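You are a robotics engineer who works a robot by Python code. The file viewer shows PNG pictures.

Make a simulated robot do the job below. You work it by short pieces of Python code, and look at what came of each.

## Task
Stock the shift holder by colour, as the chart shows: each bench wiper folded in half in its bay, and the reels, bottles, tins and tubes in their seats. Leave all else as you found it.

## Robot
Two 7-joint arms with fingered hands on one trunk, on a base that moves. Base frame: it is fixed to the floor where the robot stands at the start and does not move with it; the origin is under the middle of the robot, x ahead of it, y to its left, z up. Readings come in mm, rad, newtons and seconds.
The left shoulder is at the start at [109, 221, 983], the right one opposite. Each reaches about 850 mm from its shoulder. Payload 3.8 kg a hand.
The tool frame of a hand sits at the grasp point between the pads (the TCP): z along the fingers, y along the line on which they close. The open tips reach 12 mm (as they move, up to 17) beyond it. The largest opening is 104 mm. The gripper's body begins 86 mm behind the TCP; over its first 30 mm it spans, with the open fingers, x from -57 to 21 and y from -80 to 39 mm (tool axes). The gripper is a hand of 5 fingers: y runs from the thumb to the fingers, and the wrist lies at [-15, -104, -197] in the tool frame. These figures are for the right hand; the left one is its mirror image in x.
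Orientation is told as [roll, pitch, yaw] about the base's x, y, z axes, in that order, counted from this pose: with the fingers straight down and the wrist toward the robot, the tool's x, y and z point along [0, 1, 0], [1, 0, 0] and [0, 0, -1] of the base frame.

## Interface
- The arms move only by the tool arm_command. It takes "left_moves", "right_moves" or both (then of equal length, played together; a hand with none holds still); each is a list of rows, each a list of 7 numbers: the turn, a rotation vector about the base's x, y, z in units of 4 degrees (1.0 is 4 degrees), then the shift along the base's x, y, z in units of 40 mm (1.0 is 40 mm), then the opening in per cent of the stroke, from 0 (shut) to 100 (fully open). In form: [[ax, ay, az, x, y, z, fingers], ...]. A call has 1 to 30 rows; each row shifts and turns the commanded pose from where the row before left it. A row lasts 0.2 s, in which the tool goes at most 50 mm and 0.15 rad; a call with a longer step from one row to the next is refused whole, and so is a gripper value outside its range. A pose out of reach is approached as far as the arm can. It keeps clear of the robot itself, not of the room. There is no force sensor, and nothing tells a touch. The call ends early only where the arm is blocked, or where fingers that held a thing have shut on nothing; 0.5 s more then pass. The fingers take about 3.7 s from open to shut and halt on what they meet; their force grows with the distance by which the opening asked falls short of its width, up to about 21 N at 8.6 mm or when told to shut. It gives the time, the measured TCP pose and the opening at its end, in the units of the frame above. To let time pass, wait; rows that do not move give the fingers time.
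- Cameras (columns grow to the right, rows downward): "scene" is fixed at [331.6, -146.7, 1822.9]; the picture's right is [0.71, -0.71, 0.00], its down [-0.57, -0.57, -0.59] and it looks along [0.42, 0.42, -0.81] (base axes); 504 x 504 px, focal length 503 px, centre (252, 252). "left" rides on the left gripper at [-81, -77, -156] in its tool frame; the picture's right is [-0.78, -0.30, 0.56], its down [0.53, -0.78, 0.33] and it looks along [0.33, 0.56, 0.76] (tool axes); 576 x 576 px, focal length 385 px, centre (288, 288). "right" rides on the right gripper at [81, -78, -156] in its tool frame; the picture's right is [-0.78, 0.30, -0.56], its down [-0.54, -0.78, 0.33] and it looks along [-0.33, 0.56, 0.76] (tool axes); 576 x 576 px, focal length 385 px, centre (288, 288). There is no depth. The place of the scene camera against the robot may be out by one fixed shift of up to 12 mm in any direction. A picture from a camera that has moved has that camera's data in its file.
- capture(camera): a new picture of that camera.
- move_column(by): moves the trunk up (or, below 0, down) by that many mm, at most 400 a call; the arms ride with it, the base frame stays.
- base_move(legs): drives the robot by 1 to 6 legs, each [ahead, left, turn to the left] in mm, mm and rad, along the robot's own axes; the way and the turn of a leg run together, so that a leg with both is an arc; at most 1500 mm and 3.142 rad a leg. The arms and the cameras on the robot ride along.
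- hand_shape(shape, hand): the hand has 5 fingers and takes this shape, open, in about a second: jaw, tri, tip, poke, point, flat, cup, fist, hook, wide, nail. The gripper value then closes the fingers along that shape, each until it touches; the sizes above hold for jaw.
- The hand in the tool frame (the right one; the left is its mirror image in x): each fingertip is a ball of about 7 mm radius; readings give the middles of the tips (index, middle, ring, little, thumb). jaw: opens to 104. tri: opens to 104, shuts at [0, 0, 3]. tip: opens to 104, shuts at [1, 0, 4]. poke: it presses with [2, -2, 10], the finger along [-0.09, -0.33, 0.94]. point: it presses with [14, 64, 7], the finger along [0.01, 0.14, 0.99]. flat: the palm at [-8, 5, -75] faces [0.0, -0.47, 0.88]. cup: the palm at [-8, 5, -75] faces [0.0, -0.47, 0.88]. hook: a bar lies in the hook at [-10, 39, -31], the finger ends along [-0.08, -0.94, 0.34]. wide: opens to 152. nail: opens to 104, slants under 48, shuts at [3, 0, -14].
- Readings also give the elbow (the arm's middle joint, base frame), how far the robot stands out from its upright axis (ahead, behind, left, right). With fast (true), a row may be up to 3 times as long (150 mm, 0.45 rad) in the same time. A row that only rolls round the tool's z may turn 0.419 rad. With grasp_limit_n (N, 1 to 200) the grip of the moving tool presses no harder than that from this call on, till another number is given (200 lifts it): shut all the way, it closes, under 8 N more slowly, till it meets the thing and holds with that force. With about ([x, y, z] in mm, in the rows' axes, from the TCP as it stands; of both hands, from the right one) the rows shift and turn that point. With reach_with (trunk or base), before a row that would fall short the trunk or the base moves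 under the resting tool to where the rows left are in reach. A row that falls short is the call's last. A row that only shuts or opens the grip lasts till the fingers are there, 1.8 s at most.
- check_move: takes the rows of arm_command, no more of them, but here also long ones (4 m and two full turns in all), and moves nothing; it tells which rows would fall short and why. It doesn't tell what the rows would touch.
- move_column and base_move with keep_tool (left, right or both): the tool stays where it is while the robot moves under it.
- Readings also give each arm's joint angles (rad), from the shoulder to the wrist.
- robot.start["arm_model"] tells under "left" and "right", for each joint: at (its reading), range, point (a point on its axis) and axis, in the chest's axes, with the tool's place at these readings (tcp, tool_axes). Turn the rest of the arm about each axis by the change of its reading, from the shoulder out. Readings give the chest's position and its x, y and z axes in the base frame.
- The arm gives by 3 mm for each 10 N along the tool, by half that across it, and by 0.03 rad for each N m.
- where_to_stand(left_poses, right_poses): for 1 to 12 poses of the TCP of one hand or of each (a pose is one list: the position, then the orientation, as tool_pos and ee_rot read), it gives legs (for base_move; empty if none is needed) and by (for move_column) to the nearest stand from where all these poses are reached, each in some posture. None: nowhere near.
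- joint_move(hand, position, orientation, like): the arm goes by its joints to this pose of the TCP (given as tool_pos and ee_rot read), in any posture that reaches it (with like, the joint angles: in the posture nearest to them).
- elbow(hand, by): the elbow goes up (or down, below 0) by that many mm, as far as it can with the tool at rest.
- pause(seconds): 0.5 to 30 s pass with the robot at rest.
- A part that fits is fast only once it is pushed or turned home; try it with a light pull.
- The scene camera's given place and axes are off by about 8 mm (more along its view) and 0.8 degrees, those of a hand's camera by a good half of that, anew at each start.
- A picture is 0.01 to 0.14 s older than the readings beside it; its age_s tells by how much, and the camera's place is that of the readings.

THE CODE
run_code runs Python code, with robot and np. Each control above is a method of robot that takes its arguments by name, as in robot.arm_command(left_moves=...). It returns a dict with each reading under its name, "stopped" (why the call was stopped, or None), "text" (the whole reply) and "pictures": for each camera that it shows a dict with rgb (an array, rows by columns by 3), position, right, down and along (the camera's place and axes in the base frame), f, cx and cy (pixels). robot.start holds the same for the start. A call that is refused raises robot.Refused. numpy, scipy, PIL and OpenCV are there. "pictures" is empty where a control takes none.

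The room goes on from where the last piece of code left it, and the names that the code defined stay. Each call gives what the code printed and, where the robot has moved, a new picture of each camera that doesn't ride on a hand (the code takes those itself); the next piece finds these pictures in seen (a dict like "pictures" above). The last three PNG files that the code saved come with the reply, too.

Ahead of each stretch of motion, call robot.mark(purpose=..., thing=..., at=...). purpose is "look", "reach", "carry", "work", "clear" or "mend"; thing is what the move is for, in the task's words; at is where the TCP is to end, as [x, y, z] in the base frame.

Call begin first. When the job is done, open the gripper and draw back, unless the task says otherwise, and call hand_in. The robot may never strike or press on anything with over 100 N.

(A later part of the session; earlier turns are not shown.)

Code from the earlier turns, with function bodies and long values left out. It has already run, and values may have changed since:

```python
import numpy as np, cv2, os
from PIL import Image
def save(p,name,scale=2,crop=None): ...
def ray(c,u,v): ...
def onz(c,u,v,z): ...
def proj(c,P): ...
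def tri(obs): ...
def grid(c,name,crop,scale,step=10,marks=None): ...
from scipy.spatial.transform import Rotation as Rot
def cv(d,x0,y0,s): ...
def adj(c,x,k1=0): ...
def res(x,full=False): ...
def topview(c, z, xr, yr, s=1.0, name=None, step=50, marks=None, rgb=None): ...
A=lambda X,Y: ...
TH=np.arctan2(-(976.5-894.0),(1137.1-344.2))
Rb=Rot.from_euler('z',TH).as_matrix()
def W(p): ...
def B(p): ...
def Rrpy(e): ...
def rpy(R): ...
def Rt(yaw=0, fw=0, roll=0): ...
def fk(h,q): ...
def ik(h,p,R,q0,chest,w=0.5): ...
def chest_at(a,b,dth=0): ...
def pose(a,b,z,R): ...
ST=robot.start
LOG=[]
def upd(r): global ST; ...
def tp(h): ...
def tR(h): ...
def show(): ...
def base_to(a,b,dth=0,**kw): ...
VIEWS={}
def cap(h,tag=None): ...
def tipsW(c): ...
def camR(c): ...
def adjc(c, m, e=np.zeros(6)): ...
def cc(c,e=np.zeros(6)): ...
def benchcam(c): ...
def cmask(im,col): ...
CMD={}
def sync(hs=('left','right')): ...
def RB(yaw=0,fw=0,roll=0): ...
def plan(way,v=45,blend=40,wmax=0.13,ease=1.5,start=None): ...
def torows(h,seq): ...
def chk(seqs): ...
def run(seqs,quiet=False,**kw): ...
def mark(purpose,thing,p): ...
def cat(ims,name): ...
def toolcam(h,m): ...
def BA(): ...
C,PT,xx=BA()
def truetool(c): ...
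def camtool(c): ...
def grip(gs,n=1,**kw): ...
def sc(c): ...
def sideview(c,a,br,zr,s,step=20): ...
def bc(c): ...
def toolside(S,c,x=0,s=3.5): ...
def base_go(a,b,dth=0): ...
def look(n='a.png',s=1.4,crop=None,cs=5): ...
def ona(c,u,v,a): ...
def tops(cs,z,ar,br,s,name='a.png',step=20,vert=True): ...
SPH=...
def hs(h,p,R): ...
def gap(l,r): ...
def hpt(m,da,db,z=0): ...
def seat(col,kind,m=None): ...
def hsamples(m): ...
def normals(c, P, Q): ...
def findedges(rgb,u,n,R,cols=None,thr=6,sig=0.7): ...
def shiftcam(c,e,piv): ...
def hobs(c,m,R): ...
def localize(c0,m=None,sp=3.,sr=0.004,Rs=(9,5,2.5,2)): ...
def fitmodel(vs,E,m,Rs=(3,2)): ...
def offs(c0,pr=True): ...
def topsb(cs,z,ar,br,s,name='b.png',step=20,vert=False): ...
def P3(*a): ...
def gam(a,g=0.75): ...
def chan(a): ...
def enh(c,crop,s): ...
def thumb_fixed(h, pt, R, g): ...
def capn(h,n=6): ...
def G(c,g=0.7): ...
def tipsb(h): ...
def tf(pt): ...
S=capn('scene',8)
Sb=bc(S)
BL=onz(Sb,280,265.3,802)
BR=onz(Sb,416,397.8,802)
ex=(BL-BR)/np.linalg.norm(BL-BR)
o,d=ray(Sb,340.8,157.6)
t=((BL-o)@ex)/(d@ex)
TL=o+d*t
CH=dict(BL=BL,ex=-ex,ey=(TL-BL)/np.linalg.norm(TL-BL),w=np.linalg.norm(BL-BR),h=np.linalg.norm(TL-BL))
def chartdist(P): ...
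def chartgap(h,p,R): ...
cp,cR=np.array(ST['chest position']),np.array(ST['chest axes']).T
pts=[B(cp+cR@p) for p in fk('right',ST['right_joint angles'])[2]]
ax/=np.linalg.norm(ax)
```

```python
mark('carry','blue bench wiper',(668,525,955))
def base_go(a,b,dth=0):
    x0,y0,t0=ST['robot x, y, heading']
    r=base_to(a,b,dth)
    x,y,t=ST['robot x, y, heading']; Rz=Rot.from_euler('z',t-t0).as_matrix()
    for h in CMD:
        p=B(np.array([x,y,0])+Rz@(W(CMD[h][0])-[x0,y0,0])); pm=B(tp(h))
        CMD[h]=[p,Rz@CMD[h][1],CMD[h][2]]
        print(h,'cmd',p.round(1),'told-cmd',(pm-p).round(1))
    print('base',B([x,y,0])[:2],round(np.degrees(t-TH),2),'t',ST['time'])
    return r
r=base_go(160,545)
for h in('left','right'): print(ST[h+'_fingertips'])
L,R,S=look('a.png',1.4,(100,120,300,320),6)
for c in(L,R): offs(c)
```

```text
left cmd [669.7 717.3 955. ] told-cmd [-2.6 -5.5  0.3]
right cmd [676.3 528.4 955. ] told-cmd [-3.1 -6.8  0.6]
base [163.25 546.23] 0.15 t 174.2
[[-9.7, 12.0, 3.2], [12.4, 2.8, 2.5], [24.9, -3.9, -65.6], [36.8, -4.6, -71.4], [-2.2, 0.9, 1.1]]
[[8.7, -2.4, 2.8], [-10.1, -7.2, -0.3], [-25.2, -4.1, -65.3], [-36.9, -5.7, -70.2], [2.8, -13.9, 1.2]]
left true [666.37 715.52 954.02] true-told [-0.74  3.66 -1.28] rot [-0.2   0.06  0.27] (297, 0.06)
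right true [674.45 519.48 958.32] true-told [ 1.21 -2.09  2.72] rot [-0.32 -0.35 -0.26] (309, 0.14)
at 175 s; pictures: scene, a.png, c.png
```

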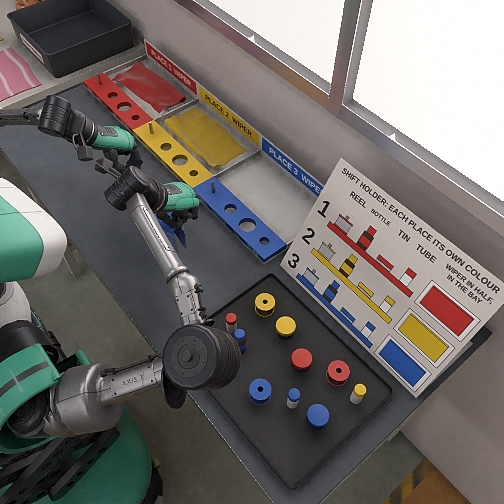

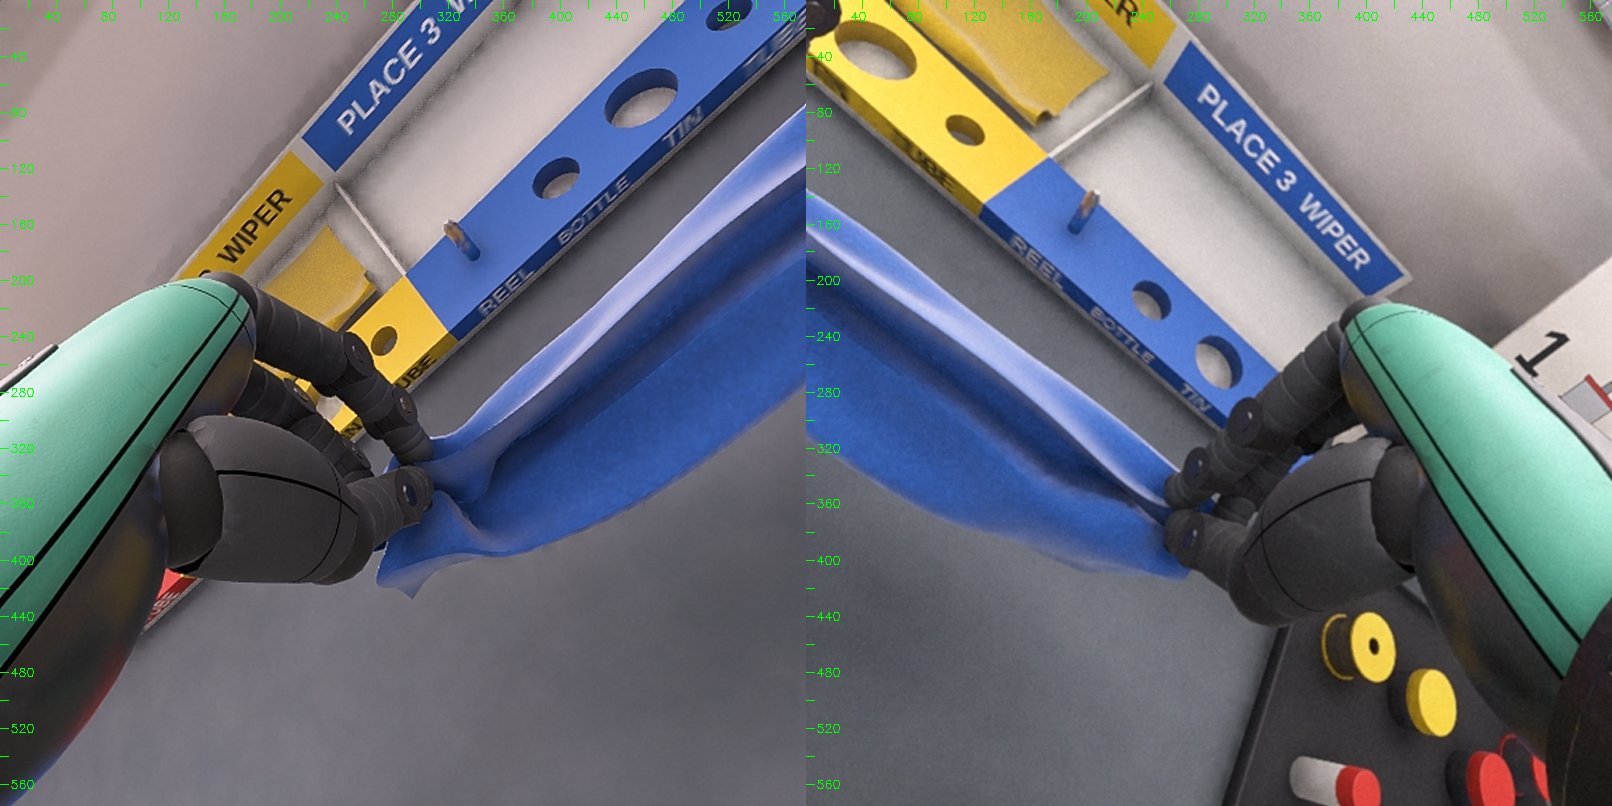

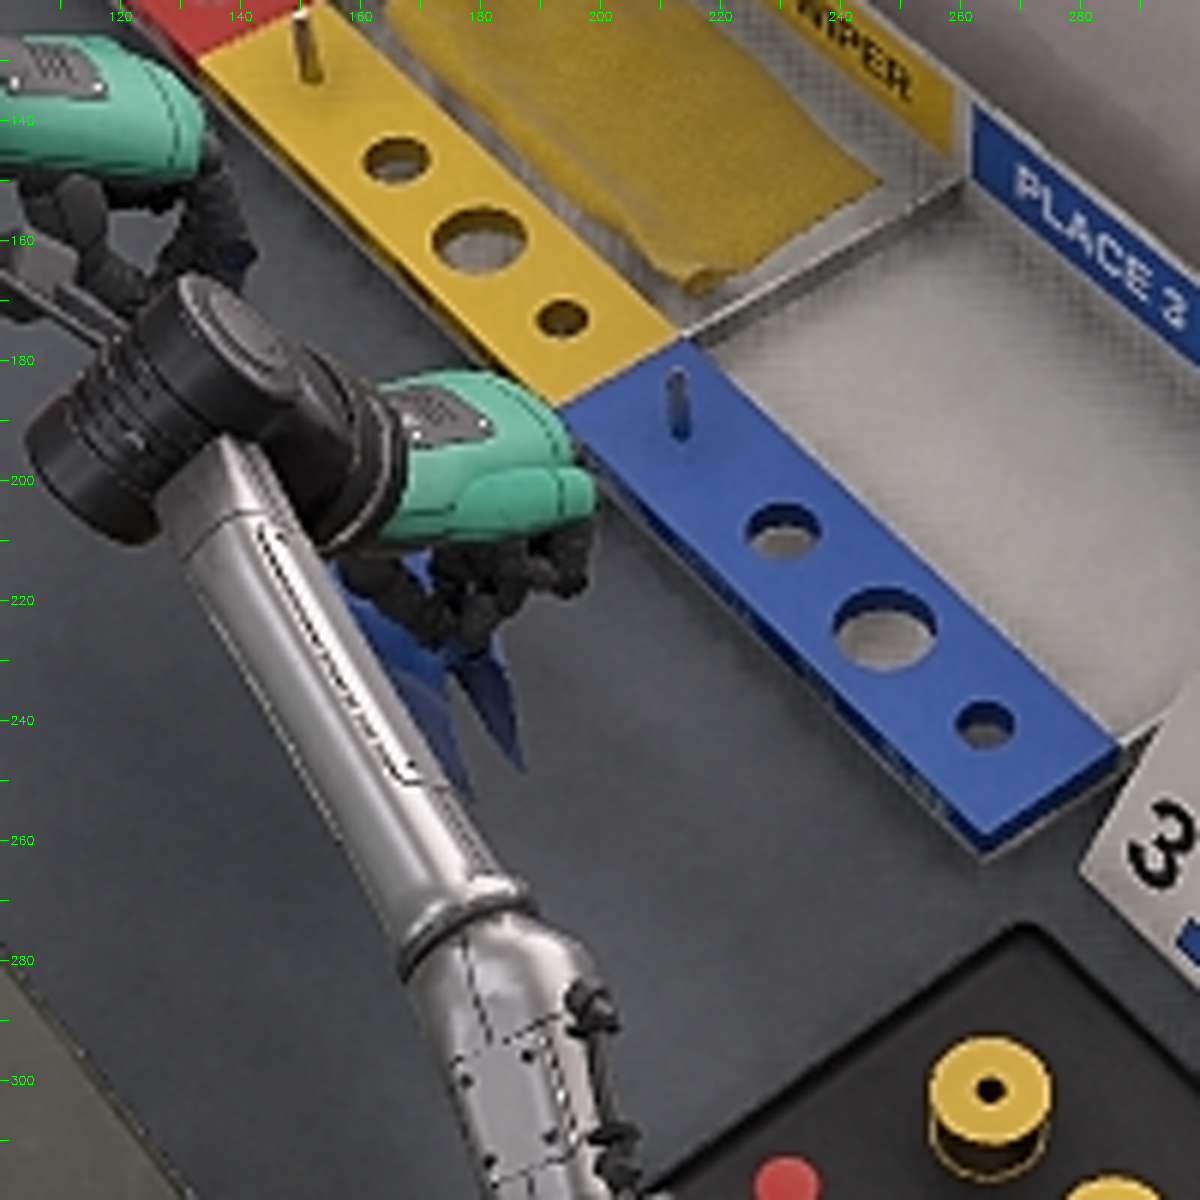

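```python
def base_go(a,b,dth=0):
    r=base_to(a,b,dth)
    x,y,t=ST['robot x, y, heading']
    for h in CMD: CMD[h]=[B(tp(h)),Rb.T@tR(h),CMD[h][2]]
    print('base',B([x,y,0])[:2],round(np.degrees(t-TH),2),{h:B(tp(h)) for h in CMD},'t',ST['time'])
    return r
sync()
R=capn('right',6); VIEWS['R10']=R; L=capn('left',4); VIEWS['L10']=L
S=capn('scene',8); Sb=bc(S)
d=B(LOG[-1]['right_tool_pos'])-B(LOG[-2]['right_tool_pos']); print(d)
Sp=dict(Sb); Sp['position']=np.array(Sb['position'])+d
print('far',tri([(Sp,76.2,133.2),(Sb,187.4,249.2)]))
print('near',tri([(Sp,71.8,138.3),(Sb,178.3,255.5)]))
grid(G(S),'c.png',(150,205,210,275),14,5)
cl=offs(L)[0]
for z in (860,875,890): print(z,onz(cl,295,428,z).round())
```

```text
[   5.25 -512.31    0.5 ]
far (array([674.21, 499.54, 872.28]), [array([ 0.2, -0.2]), array([-0.3,  0.3])])
near (array([658.52, 512.75, 850.84]), [array([-0.7,  0.6]), array([ 0.8, -0.7])])
left true [666.54 715.46 953.94] true-told [-0.57  3.6  -1.36] rot [-0.2   0.08  0.26] (296, 0.06)
860 [671. 778. 860.]
875 [665. 770. 875.]
890 [659. 762. 890.]
at 176 s; pictures: c.png
```

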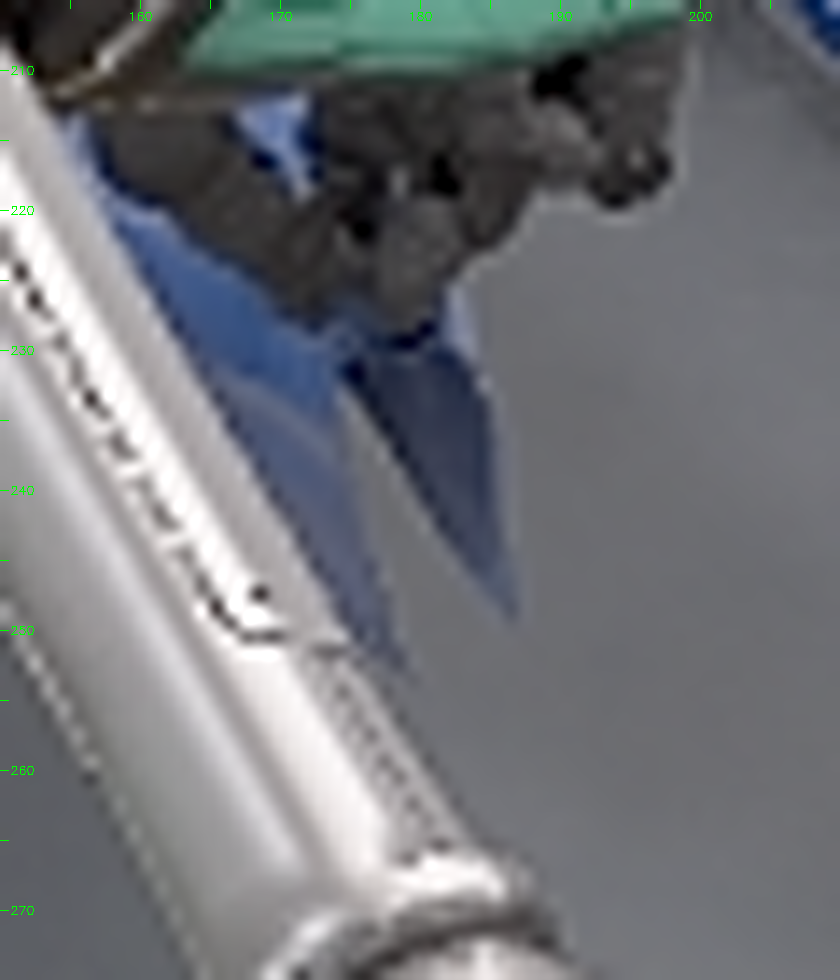

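```python
way={'left':[((790,660,988),RB(-11,6,0),0),((930,631,985),RB(-12,16,0),0),((1032,631,925),RB(-12,24,0),0)],
     'right':[((793,469,985),RB(6,6,0),0),((930,440,982),RB(4,16,0),0),((1032,440,925),RB(4,24,0),0)]}
sq=plan(way,v=[42,42,32],blend=[40,35,10],ease=2)
print(len(sq['left']),[gap((l[0],l[1]),(r[0],r[1]))[0] for l,r in zip(sq['left'],sq['right'])])
print([chartgap('right',s[0],s[1])[0] for s in sq['right']]); print([(round(s[0][0]),round(s[0][2])) for s in sq['right']])
r=chk(sq)
if 'every row is in reach' in r['text']:
    mark('carry','blue bench wiper',(1032,440,925))
    r=run(sq)
    for h in('left','right'): print(ST[h+'_fingertips'])
    L,R,S=look('a.png',1.4,(180,100,380,300),6)
```

```text
13 [np.float64(20.5), np.float64(21.6), np.float64(23.0), np.float64(24.3), np.float64(25.8), np.float64(27.3), np.float64(28.7), np.float64(30.0), np.float64(31.3), np.float64(32.5), np.float64(33.7), np.float64(34.5), np.float64(34.8)]
[246.3, 224.7, 195.9, 166.9, 137.4, 108.7, 82.3, 57.3, 34.9, 22.5, 21.7, 14.9, 14.4]
[(682, 958), (707, 964), (742, 972), (776, 980), (813, 984), (850, 984), (888, 983), (924, 979), (954, 968), (980, 954), (1006, 939), (1026, 929), (1032, 925)]
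13 rows: every row is in reach
left fingertips at the last pose, as now bent (base frame): [[1101.0, 509.0, 927.0], [1099.0, 532.0, 924.0], [1070.0, 554.0, 983.0], [1071.0, 567.0, 987.0], [1091.0, 518.0, 923.0]]
right fingertips at the last pose, as now bent (base frame): [[1072.0, 340.0, 922.0], [1065.0, 321.0, 922.0], [1041.0, 307.0, 983.0], [1037.0, 295.0, 987.0], [1060.0, 334.0, 918.0]]
NOTE ["left joints allow a turn about the tool's z of: [0.175, -0.698]", "right joints allow a turn about the tool's z of: [0.698, -0.175]"]
left at [1031.31  631.22  924.5 ] err [-0.69  0.22 -0.5 ] rot [ 0.02  0.11 -0.17] w 3.0 t 178.9
right at [1031.87  440.35  924.5 ] err [-0.13  0.35 -0.5 ] rot [-0.16 -0.02 -0.02] w 0.0 t 178.9
[[-9.7, 12.0, 3.2], [12.4, 2.8, 2.5], [24.9, -3.9, -65.6], [36.8, -4.6, -71.4], [-2.2, 0.9, 1.1]]
[[8.7, -2.4, 2.8], [-10.1, -7.2, -0.3], [-25.2, -4.1, -65.3], [-36.9, -5.7, -70.2], [2.8, -13.9, 1.2]]
at 180 s; pictures: scene, a.png, c.png
```

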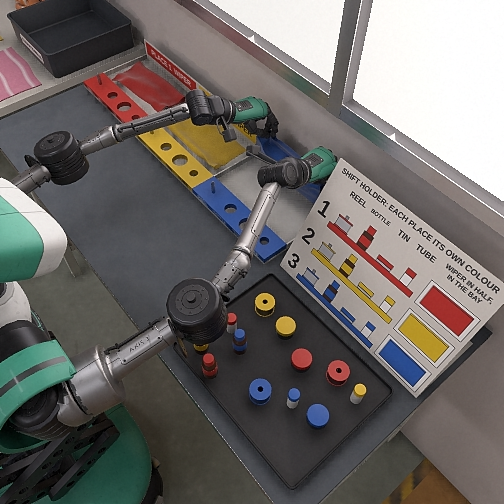

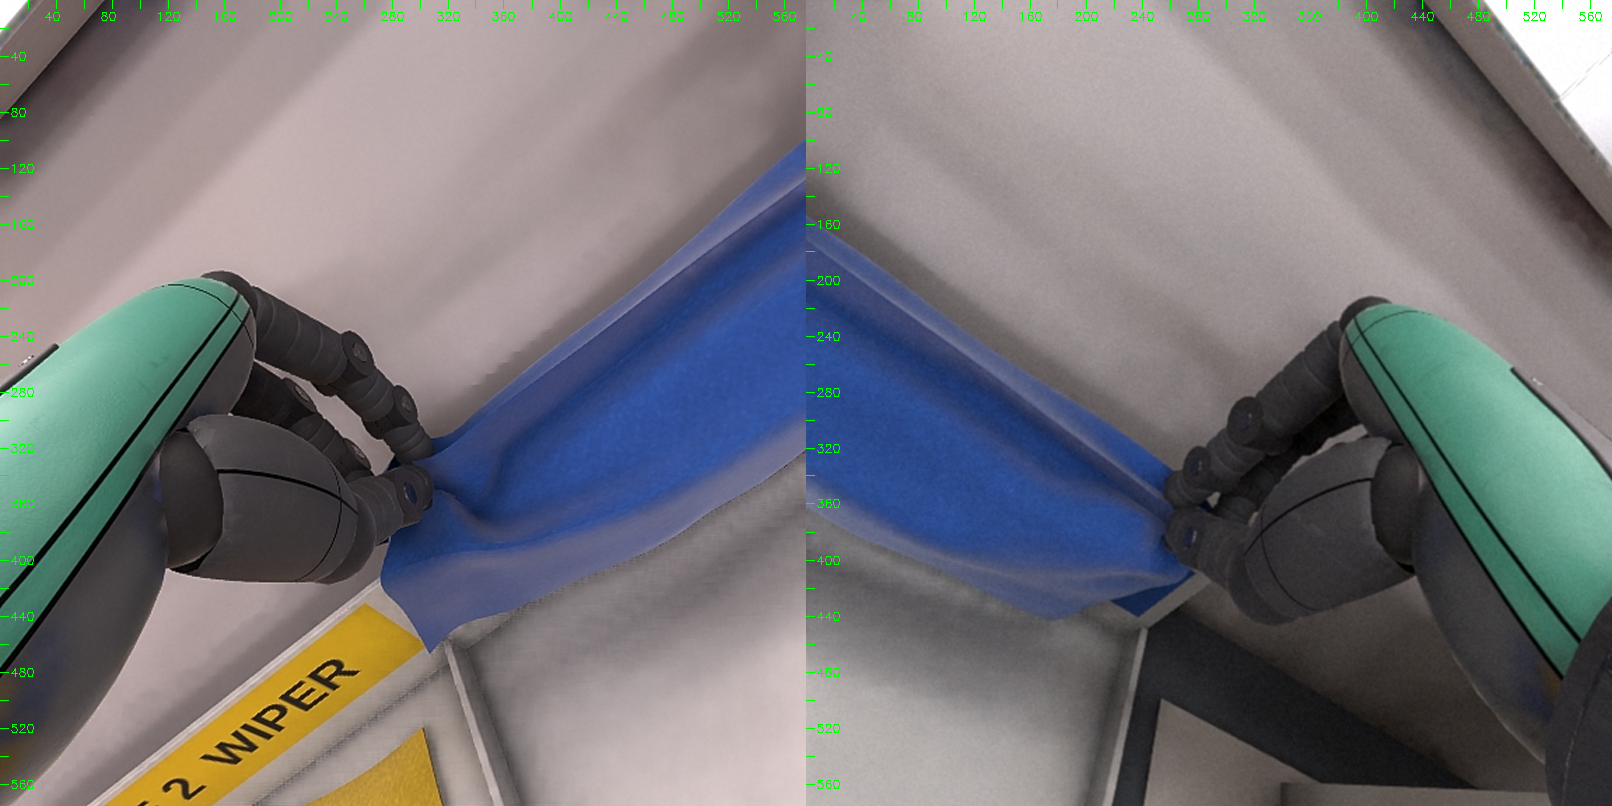

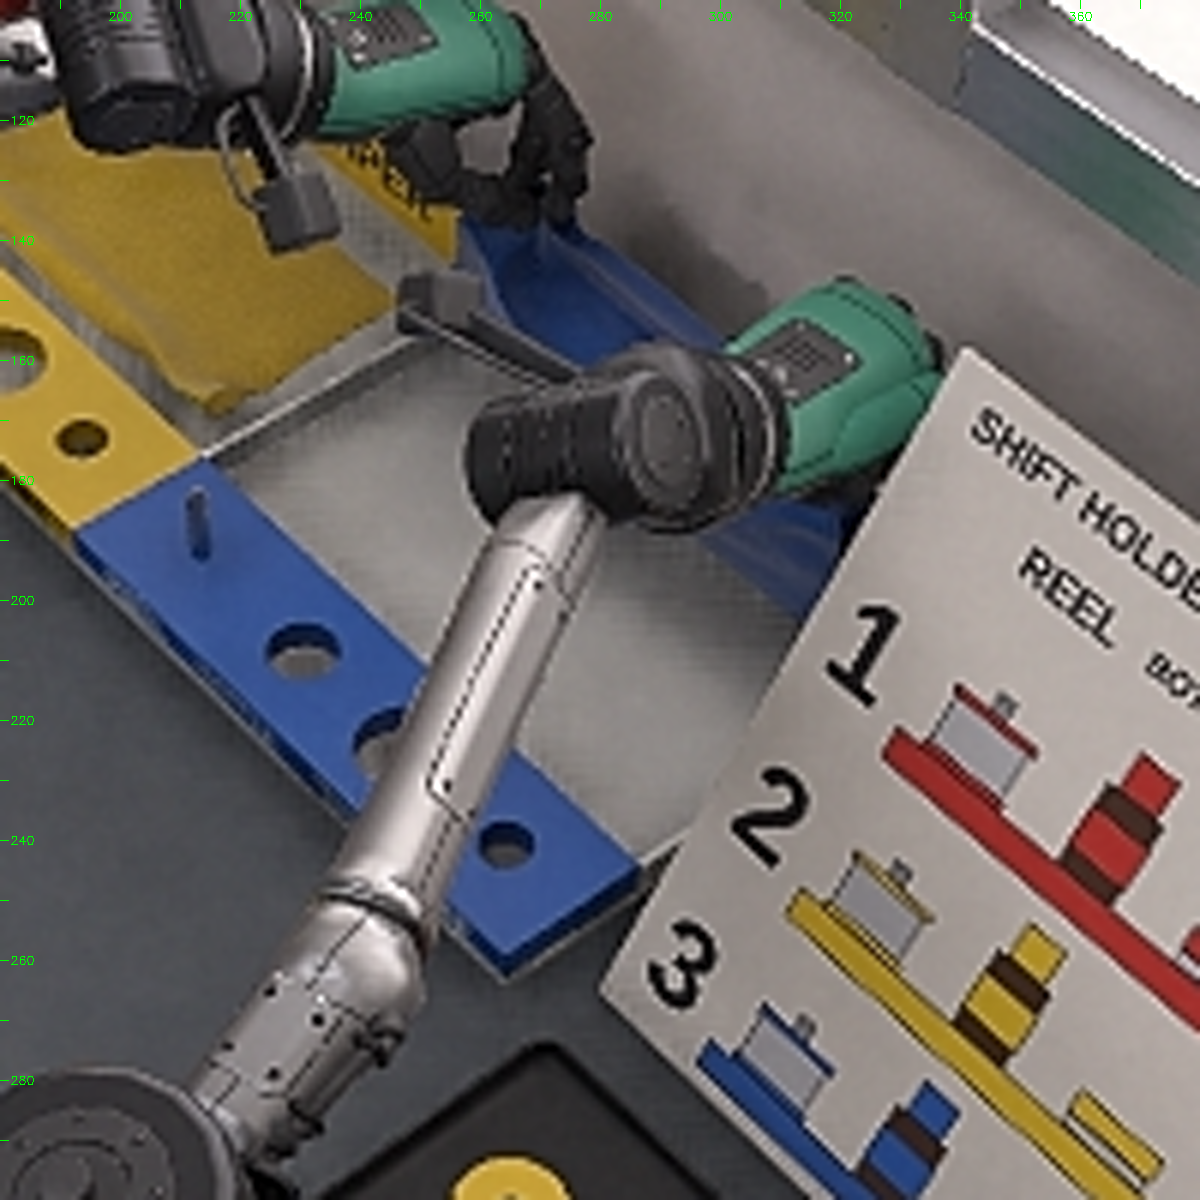

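```python
L=capn('left',4);R=capn('right',4);S=capn('scene',4)
ims=[sideview(bc(G(c)),1035,(380,720),(790,945),4) for c in (L,R)]
Image.fromarray(np.vstack(ims)).save('b.png')
cl=bc(L);cr=bc(R)
for a in (1015,1025,1035,1045,1052): print(a,ona(cl,307,467,a).round(),ona(cr,180,441,a).round())
grid(G(R,.6),'a.png',(100,330,320,480),6,20)
```

```text
1015 [1015.  670.  869.] [1015.  450.  852.]
1025 [1025.  677.  857.] [1025.  445.  837.]
1035 [1035.  683.  845.] [1035.  440.  823.]
1045 [1045.  690.  832.] [1045.  436.  808.]
1052 [1052.  694.  824.] [1052.  432.  798.]
at 180 s; pictures: b.png, a.png
```

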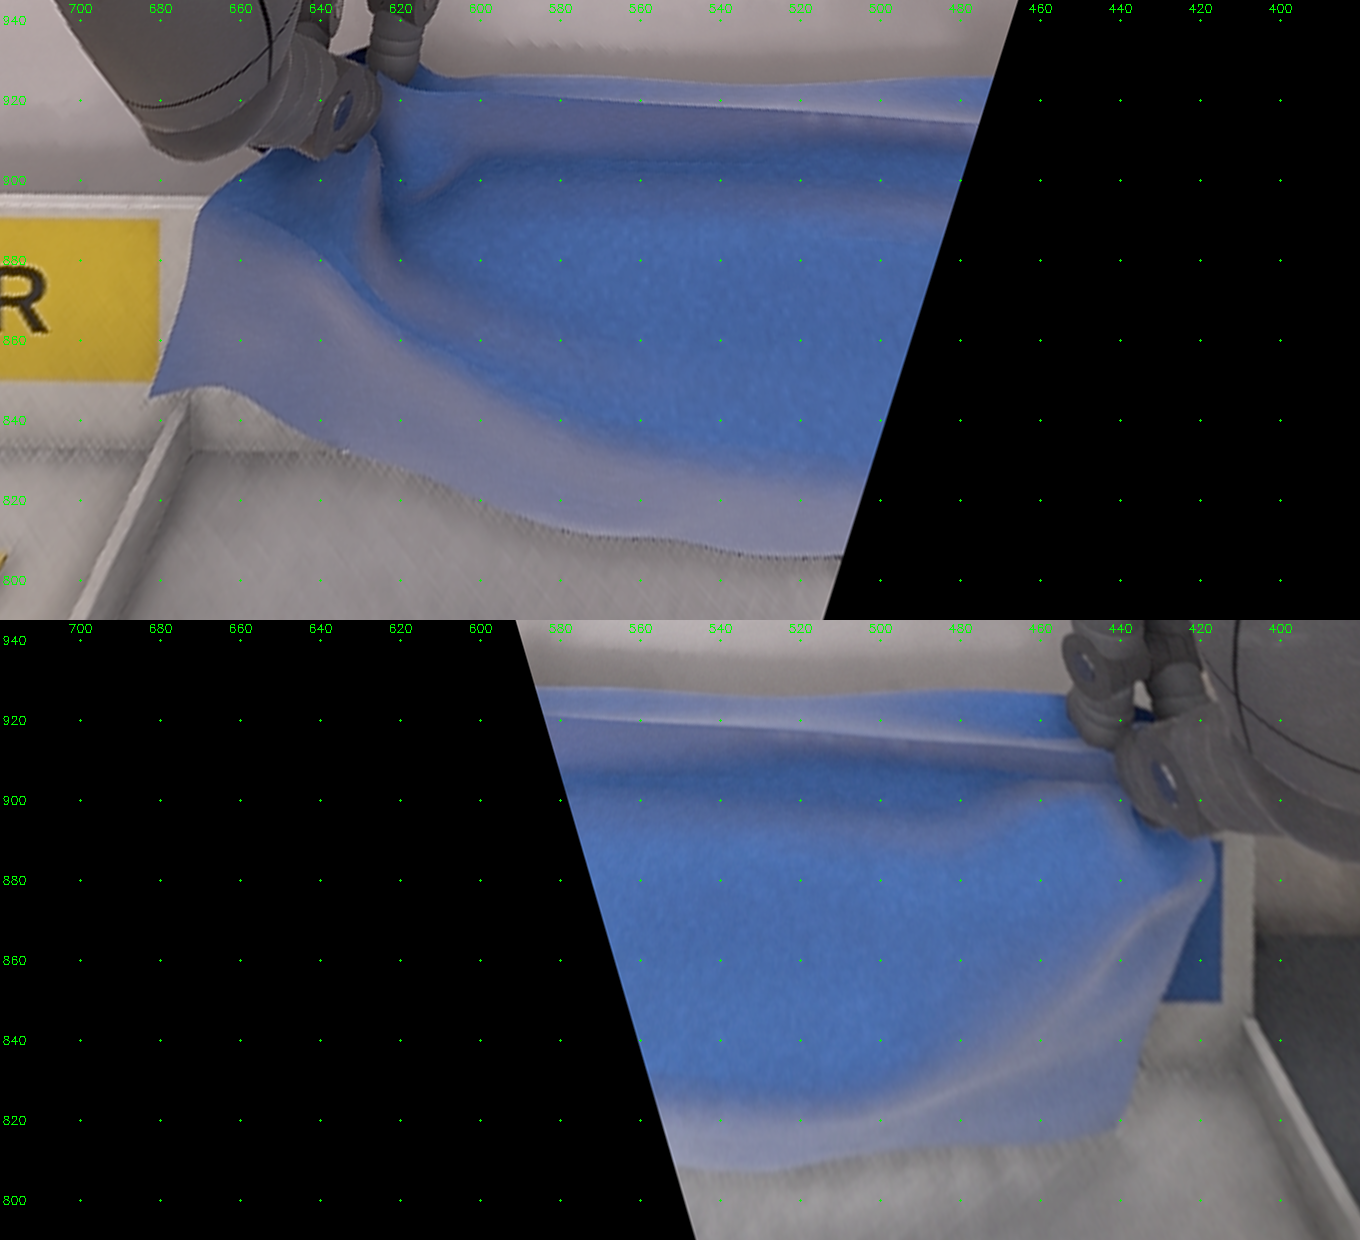

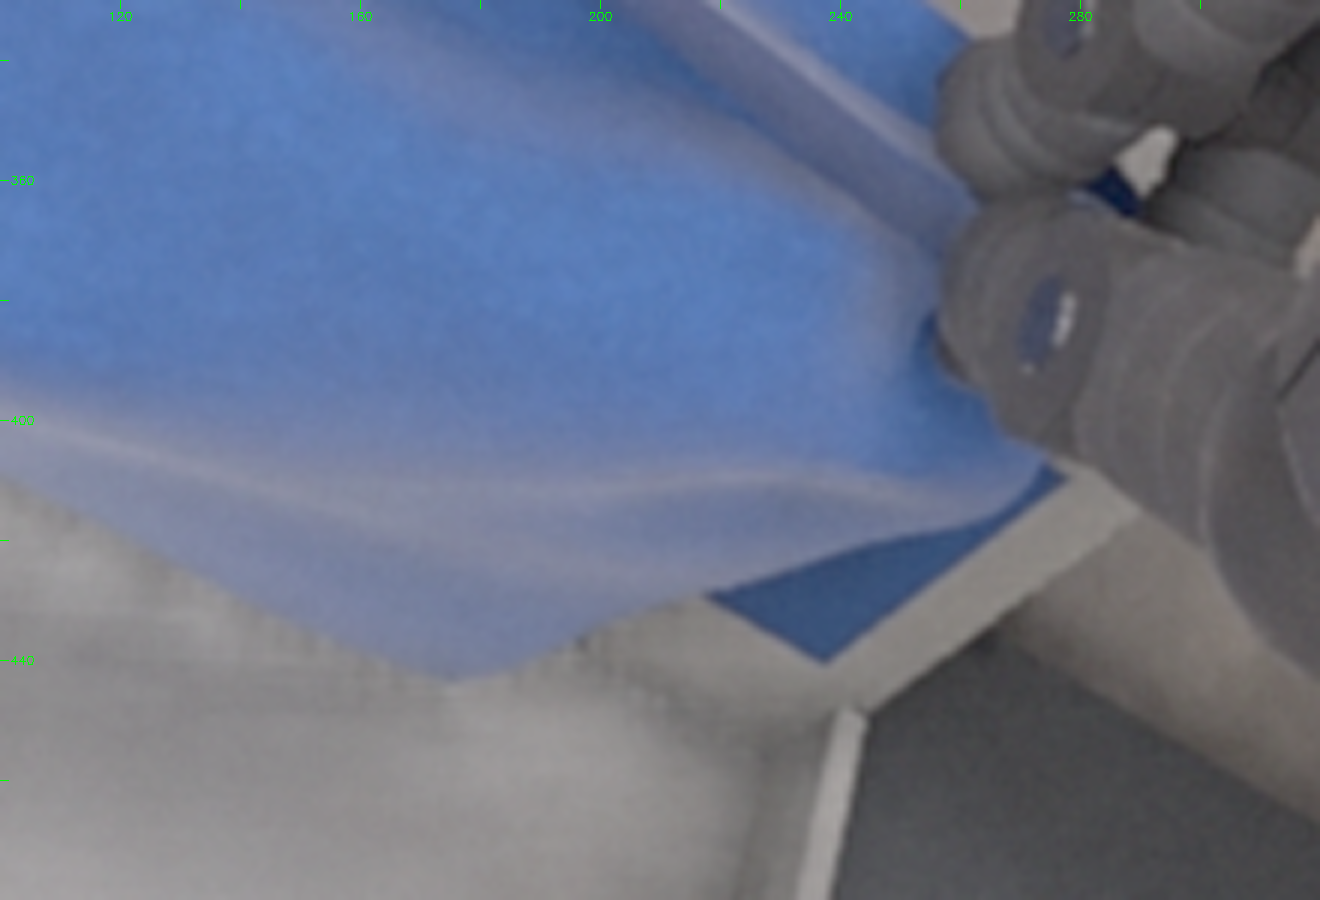

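```python
way={'left':[((1028,626,892),RB(-12,23,0),0),((995,626,866),RB(-12,15,0),0),((966,626,834),RB(-12,6,0),0)],
     'right':[((1022,438,898),RB(3,23,0),0),((980,437,870),RB(3,15,0),0),((946,437,834),RB(3,6,0),0)]}
sq=plan(way,v=[14,16,16],blend=14,ease=1.5)
print(len(sq['left']),[gap((l[0],l[1]),(r[0],r[1]))[0] for l,r in zip(sq['left'],sq['right'])])
print([chartgap('right',s[0],s[1])[0] for s in sq['right']])
r=chk(sq)
if 'every row is in reach' in r['text']:
    mark('work','blue bench wiper',(946,437,834))
    r=run(sq)
    for h in('left','right'): print(ST[h+'_fingertips'])
    L,R,S=look('a.png',1.4,(180,100,380,300),6)
    tops([G(L),G(R)],808,(880,1070),(380,710),4,'b.png'); show()
```

```text
10 [np.float64(33.9), np.float64(31.5), np.float64(29.1), np.float64(27.5), np.float64(26.3), np.float64(25.1), np.float64(23.6), np.float64(21.8), np.float64(20.2), np.float64(19.6)]
[14.3, 14.0, 13.8, 13.4, 13.5, 14.0, 14.5, 14.8, 15.1, 15.2]
10 rows: every row is in reach
left fingertips at the last pose, as now bent (base frame): [[1035.0, 510.0, 832.0], [1033.0, 534.0, 832.0], [1023.0, 550.0, 899.0], [1025.0, 562.0, 904.0], [1025.0, 520.0, 832.0]]
right fingertips at the last pose, as now bent (base frame): [[985.0, 346.0, 831.0], [979.0, 327.0, 834.0], [974.0, 313.0, 899.0], [971.0, 301.0, 903.0], [973.0, 341.0, 831.0]]
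NOTE ["left joints allow a turn about the tool's z of: [0.524, -0.873]", "right joints allow a turn about the tool's z of: [1.047, -0.349]"]
left at [965.58 626.19 834.1 ] err [-0.42  0.19  0.1 ] rot [ 0.15 -0.11 -0.26] w 3.0 t 182.1
right at [945.94 437.14 833.5 ] err [-0.06  0.14 -0.5 ] rot [-0.1  -0.31 -0.17] w 0.0 t 182.1
[[-9.7, 12.0, 3.2], [12.4, 2.8, 2.5], [24.9, -3.9, -65.6], [36.8, -4.6, -71.4], [-2.4, 0.5, 1.5]]
[[8.7, -2.4, 2.8], [-10.1, -7.2, -0.3], [-25.2, -4.1, -65.3], [-36.9, -5.7, -70.2], [2.8, -13.9, 1.2]]
t 182.1 base [163.25 546.23] 0.15
left [965.58 626.19 834.1 ] [  0.17  -6.07 -12.28] w 3.0 q [ 1.91  0.31 -1.38  0.91  1.14 -1.01  0.44] el [559. 823. 980.]
right [945.94 437.14 833.5 ] [-0.11 -6.3   2.85] w 0.0 q [ 2.06  0.41 -1.67  1.11 -1.96  0.99 -2.35] el [ 549.  230. 1013.]
at 182 s; pictures: scene, a.png, c.png, b.png
```

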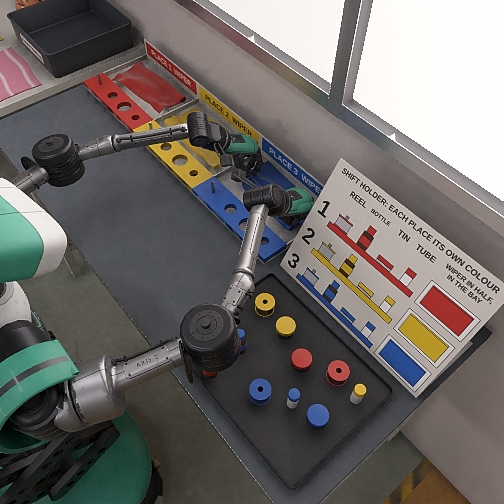

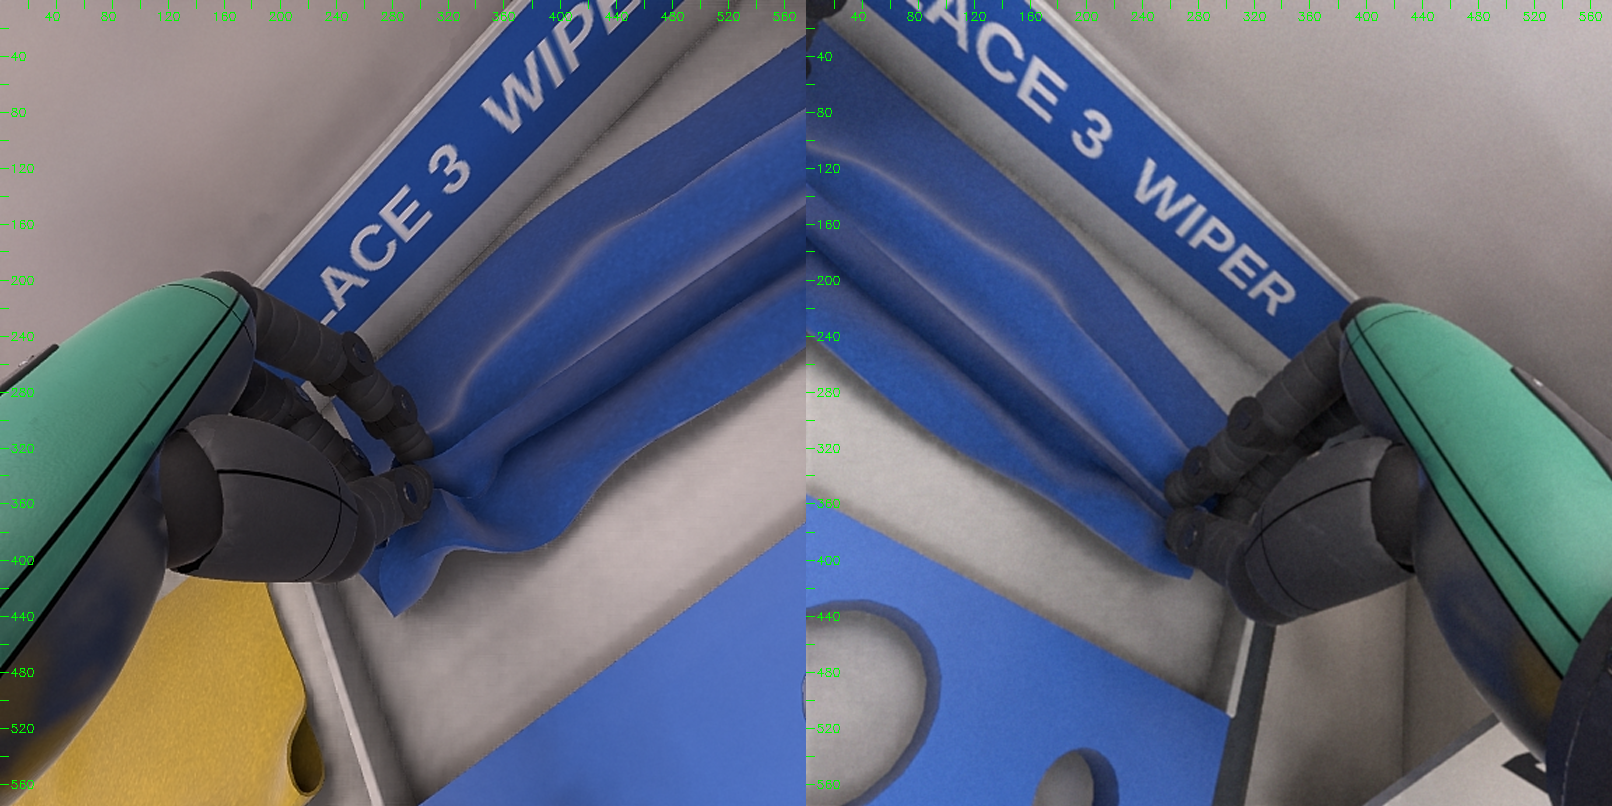

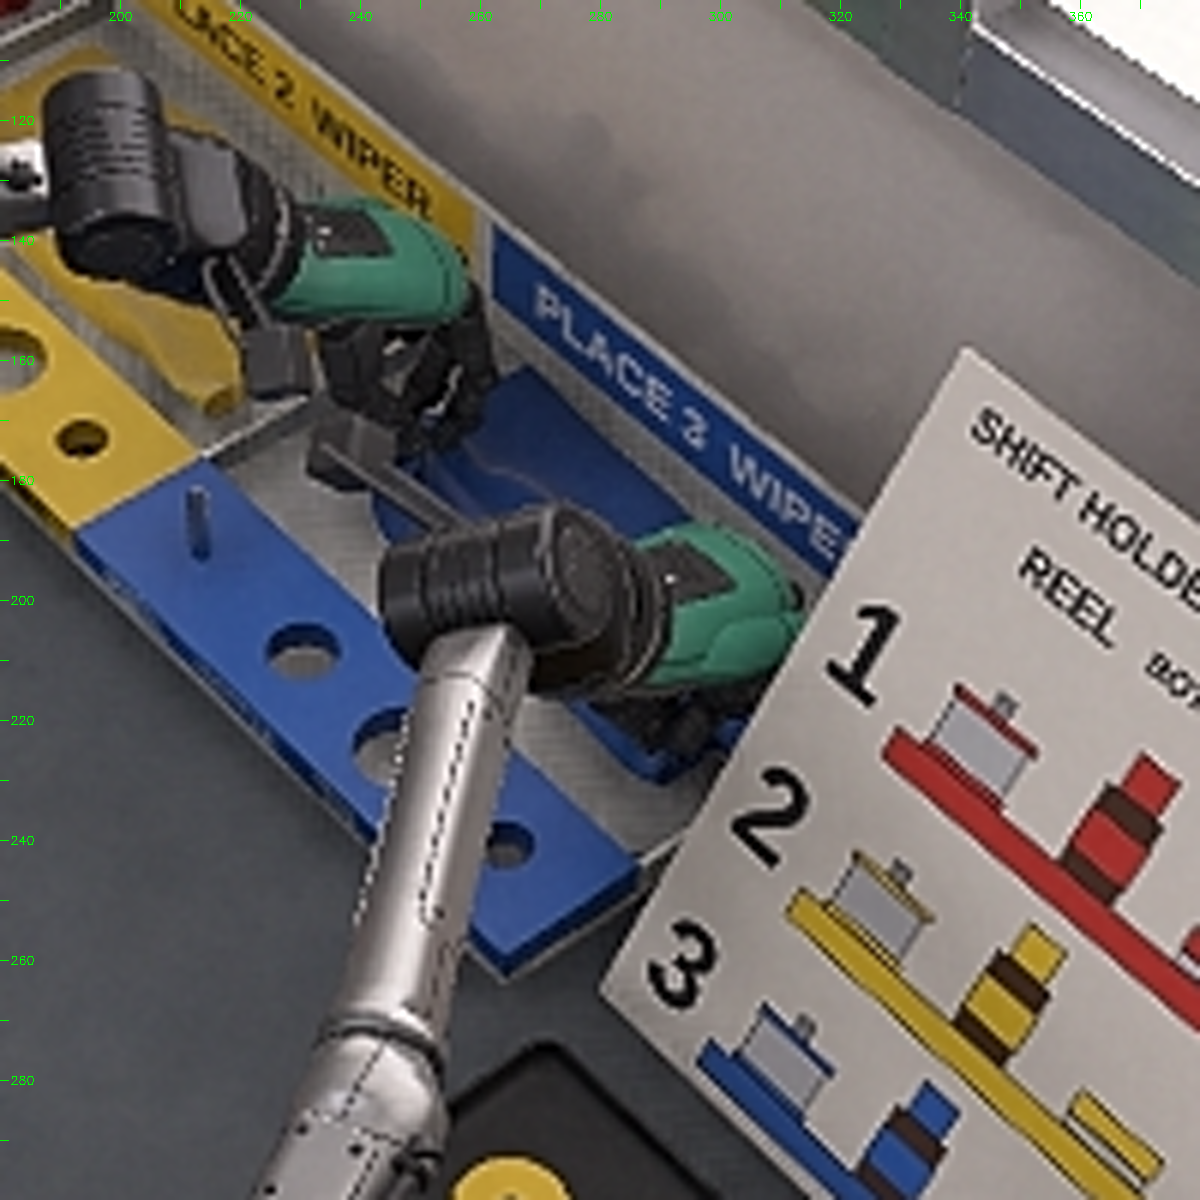

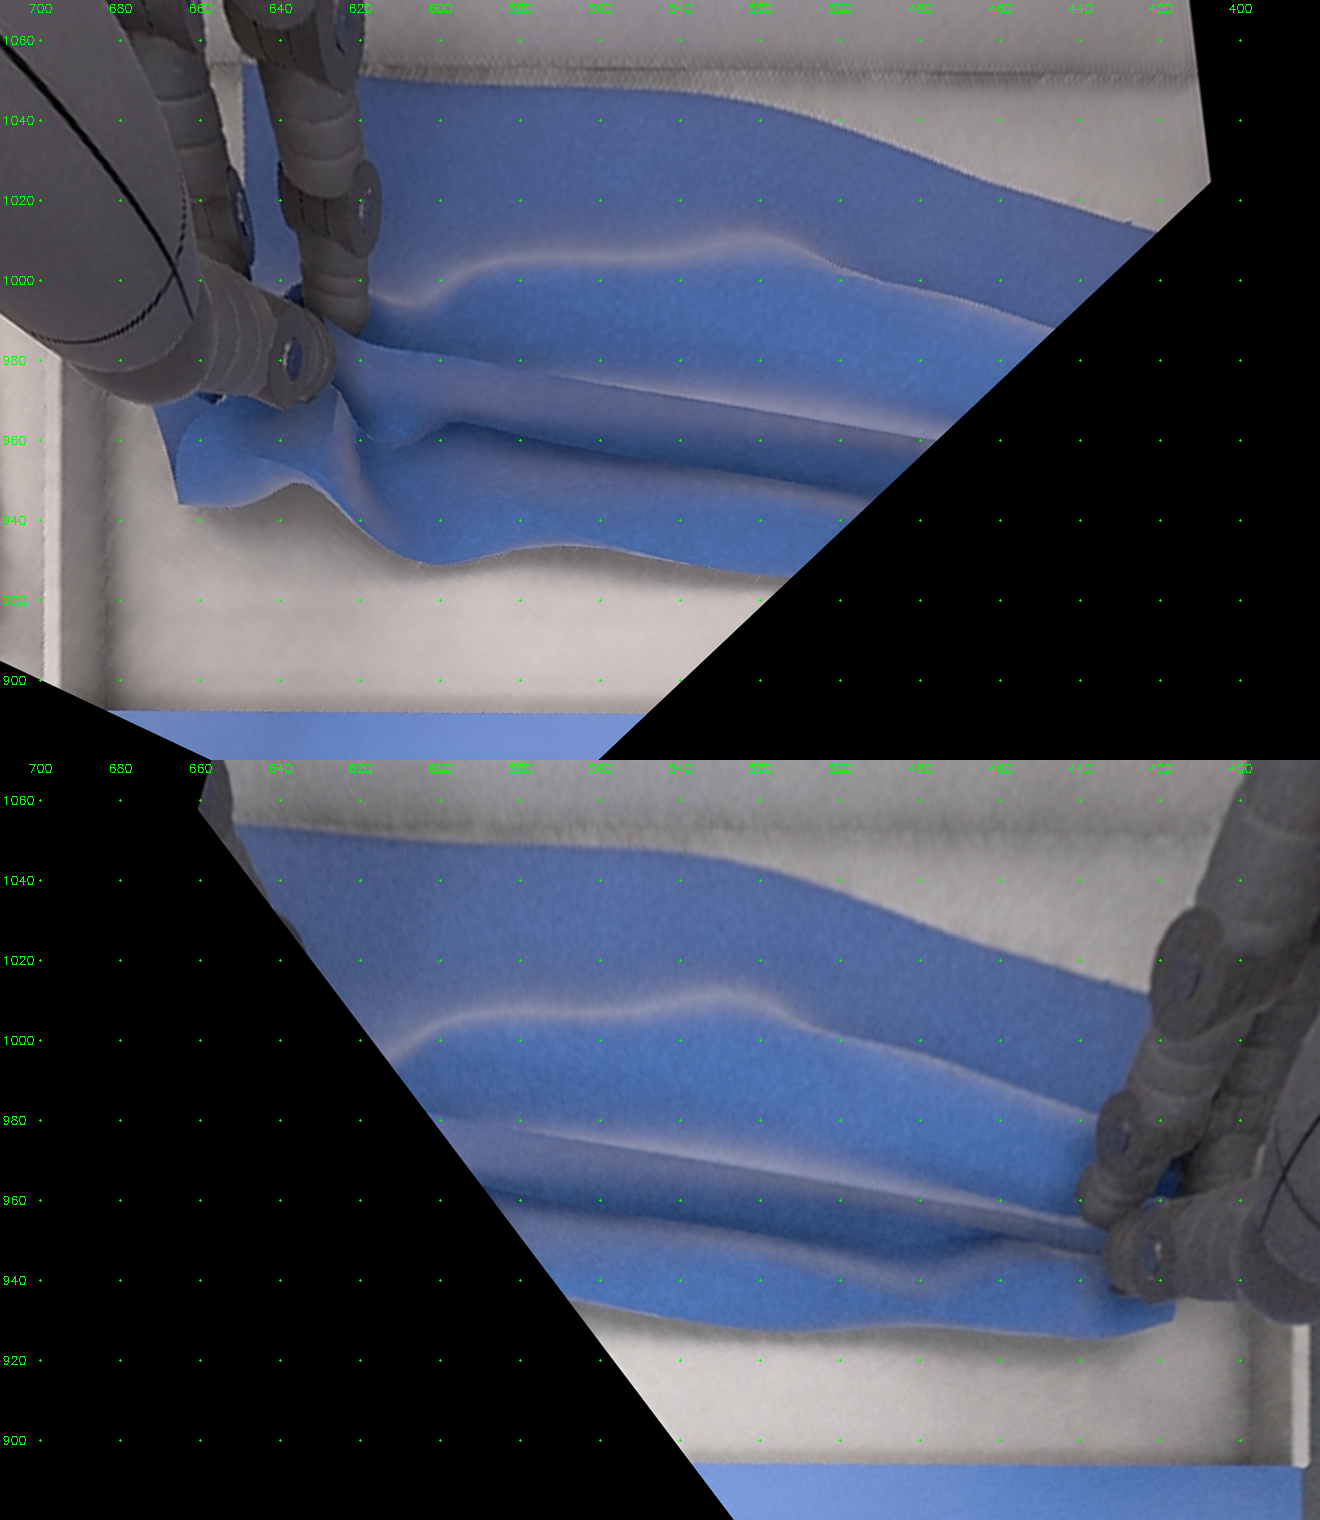

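```python
L=capn('left',5);R=capn('right',5);S=capn('scene',8); Sb=bc(S)
cat([grid(G(S,.55),'c.png',(230,150,290,205),15,5),grid(G(S,.55),'c.png',(265,190,325,245),15,5)],'c.png')
cat([grid(G(L,.55),'a.png',(190,230,350,450),5,20),grid(G(R,.55),'a.png',(220,230,380,450),5,20)],'a.png')
```

```text
at 182 s; pictures: c.png, a.png
```

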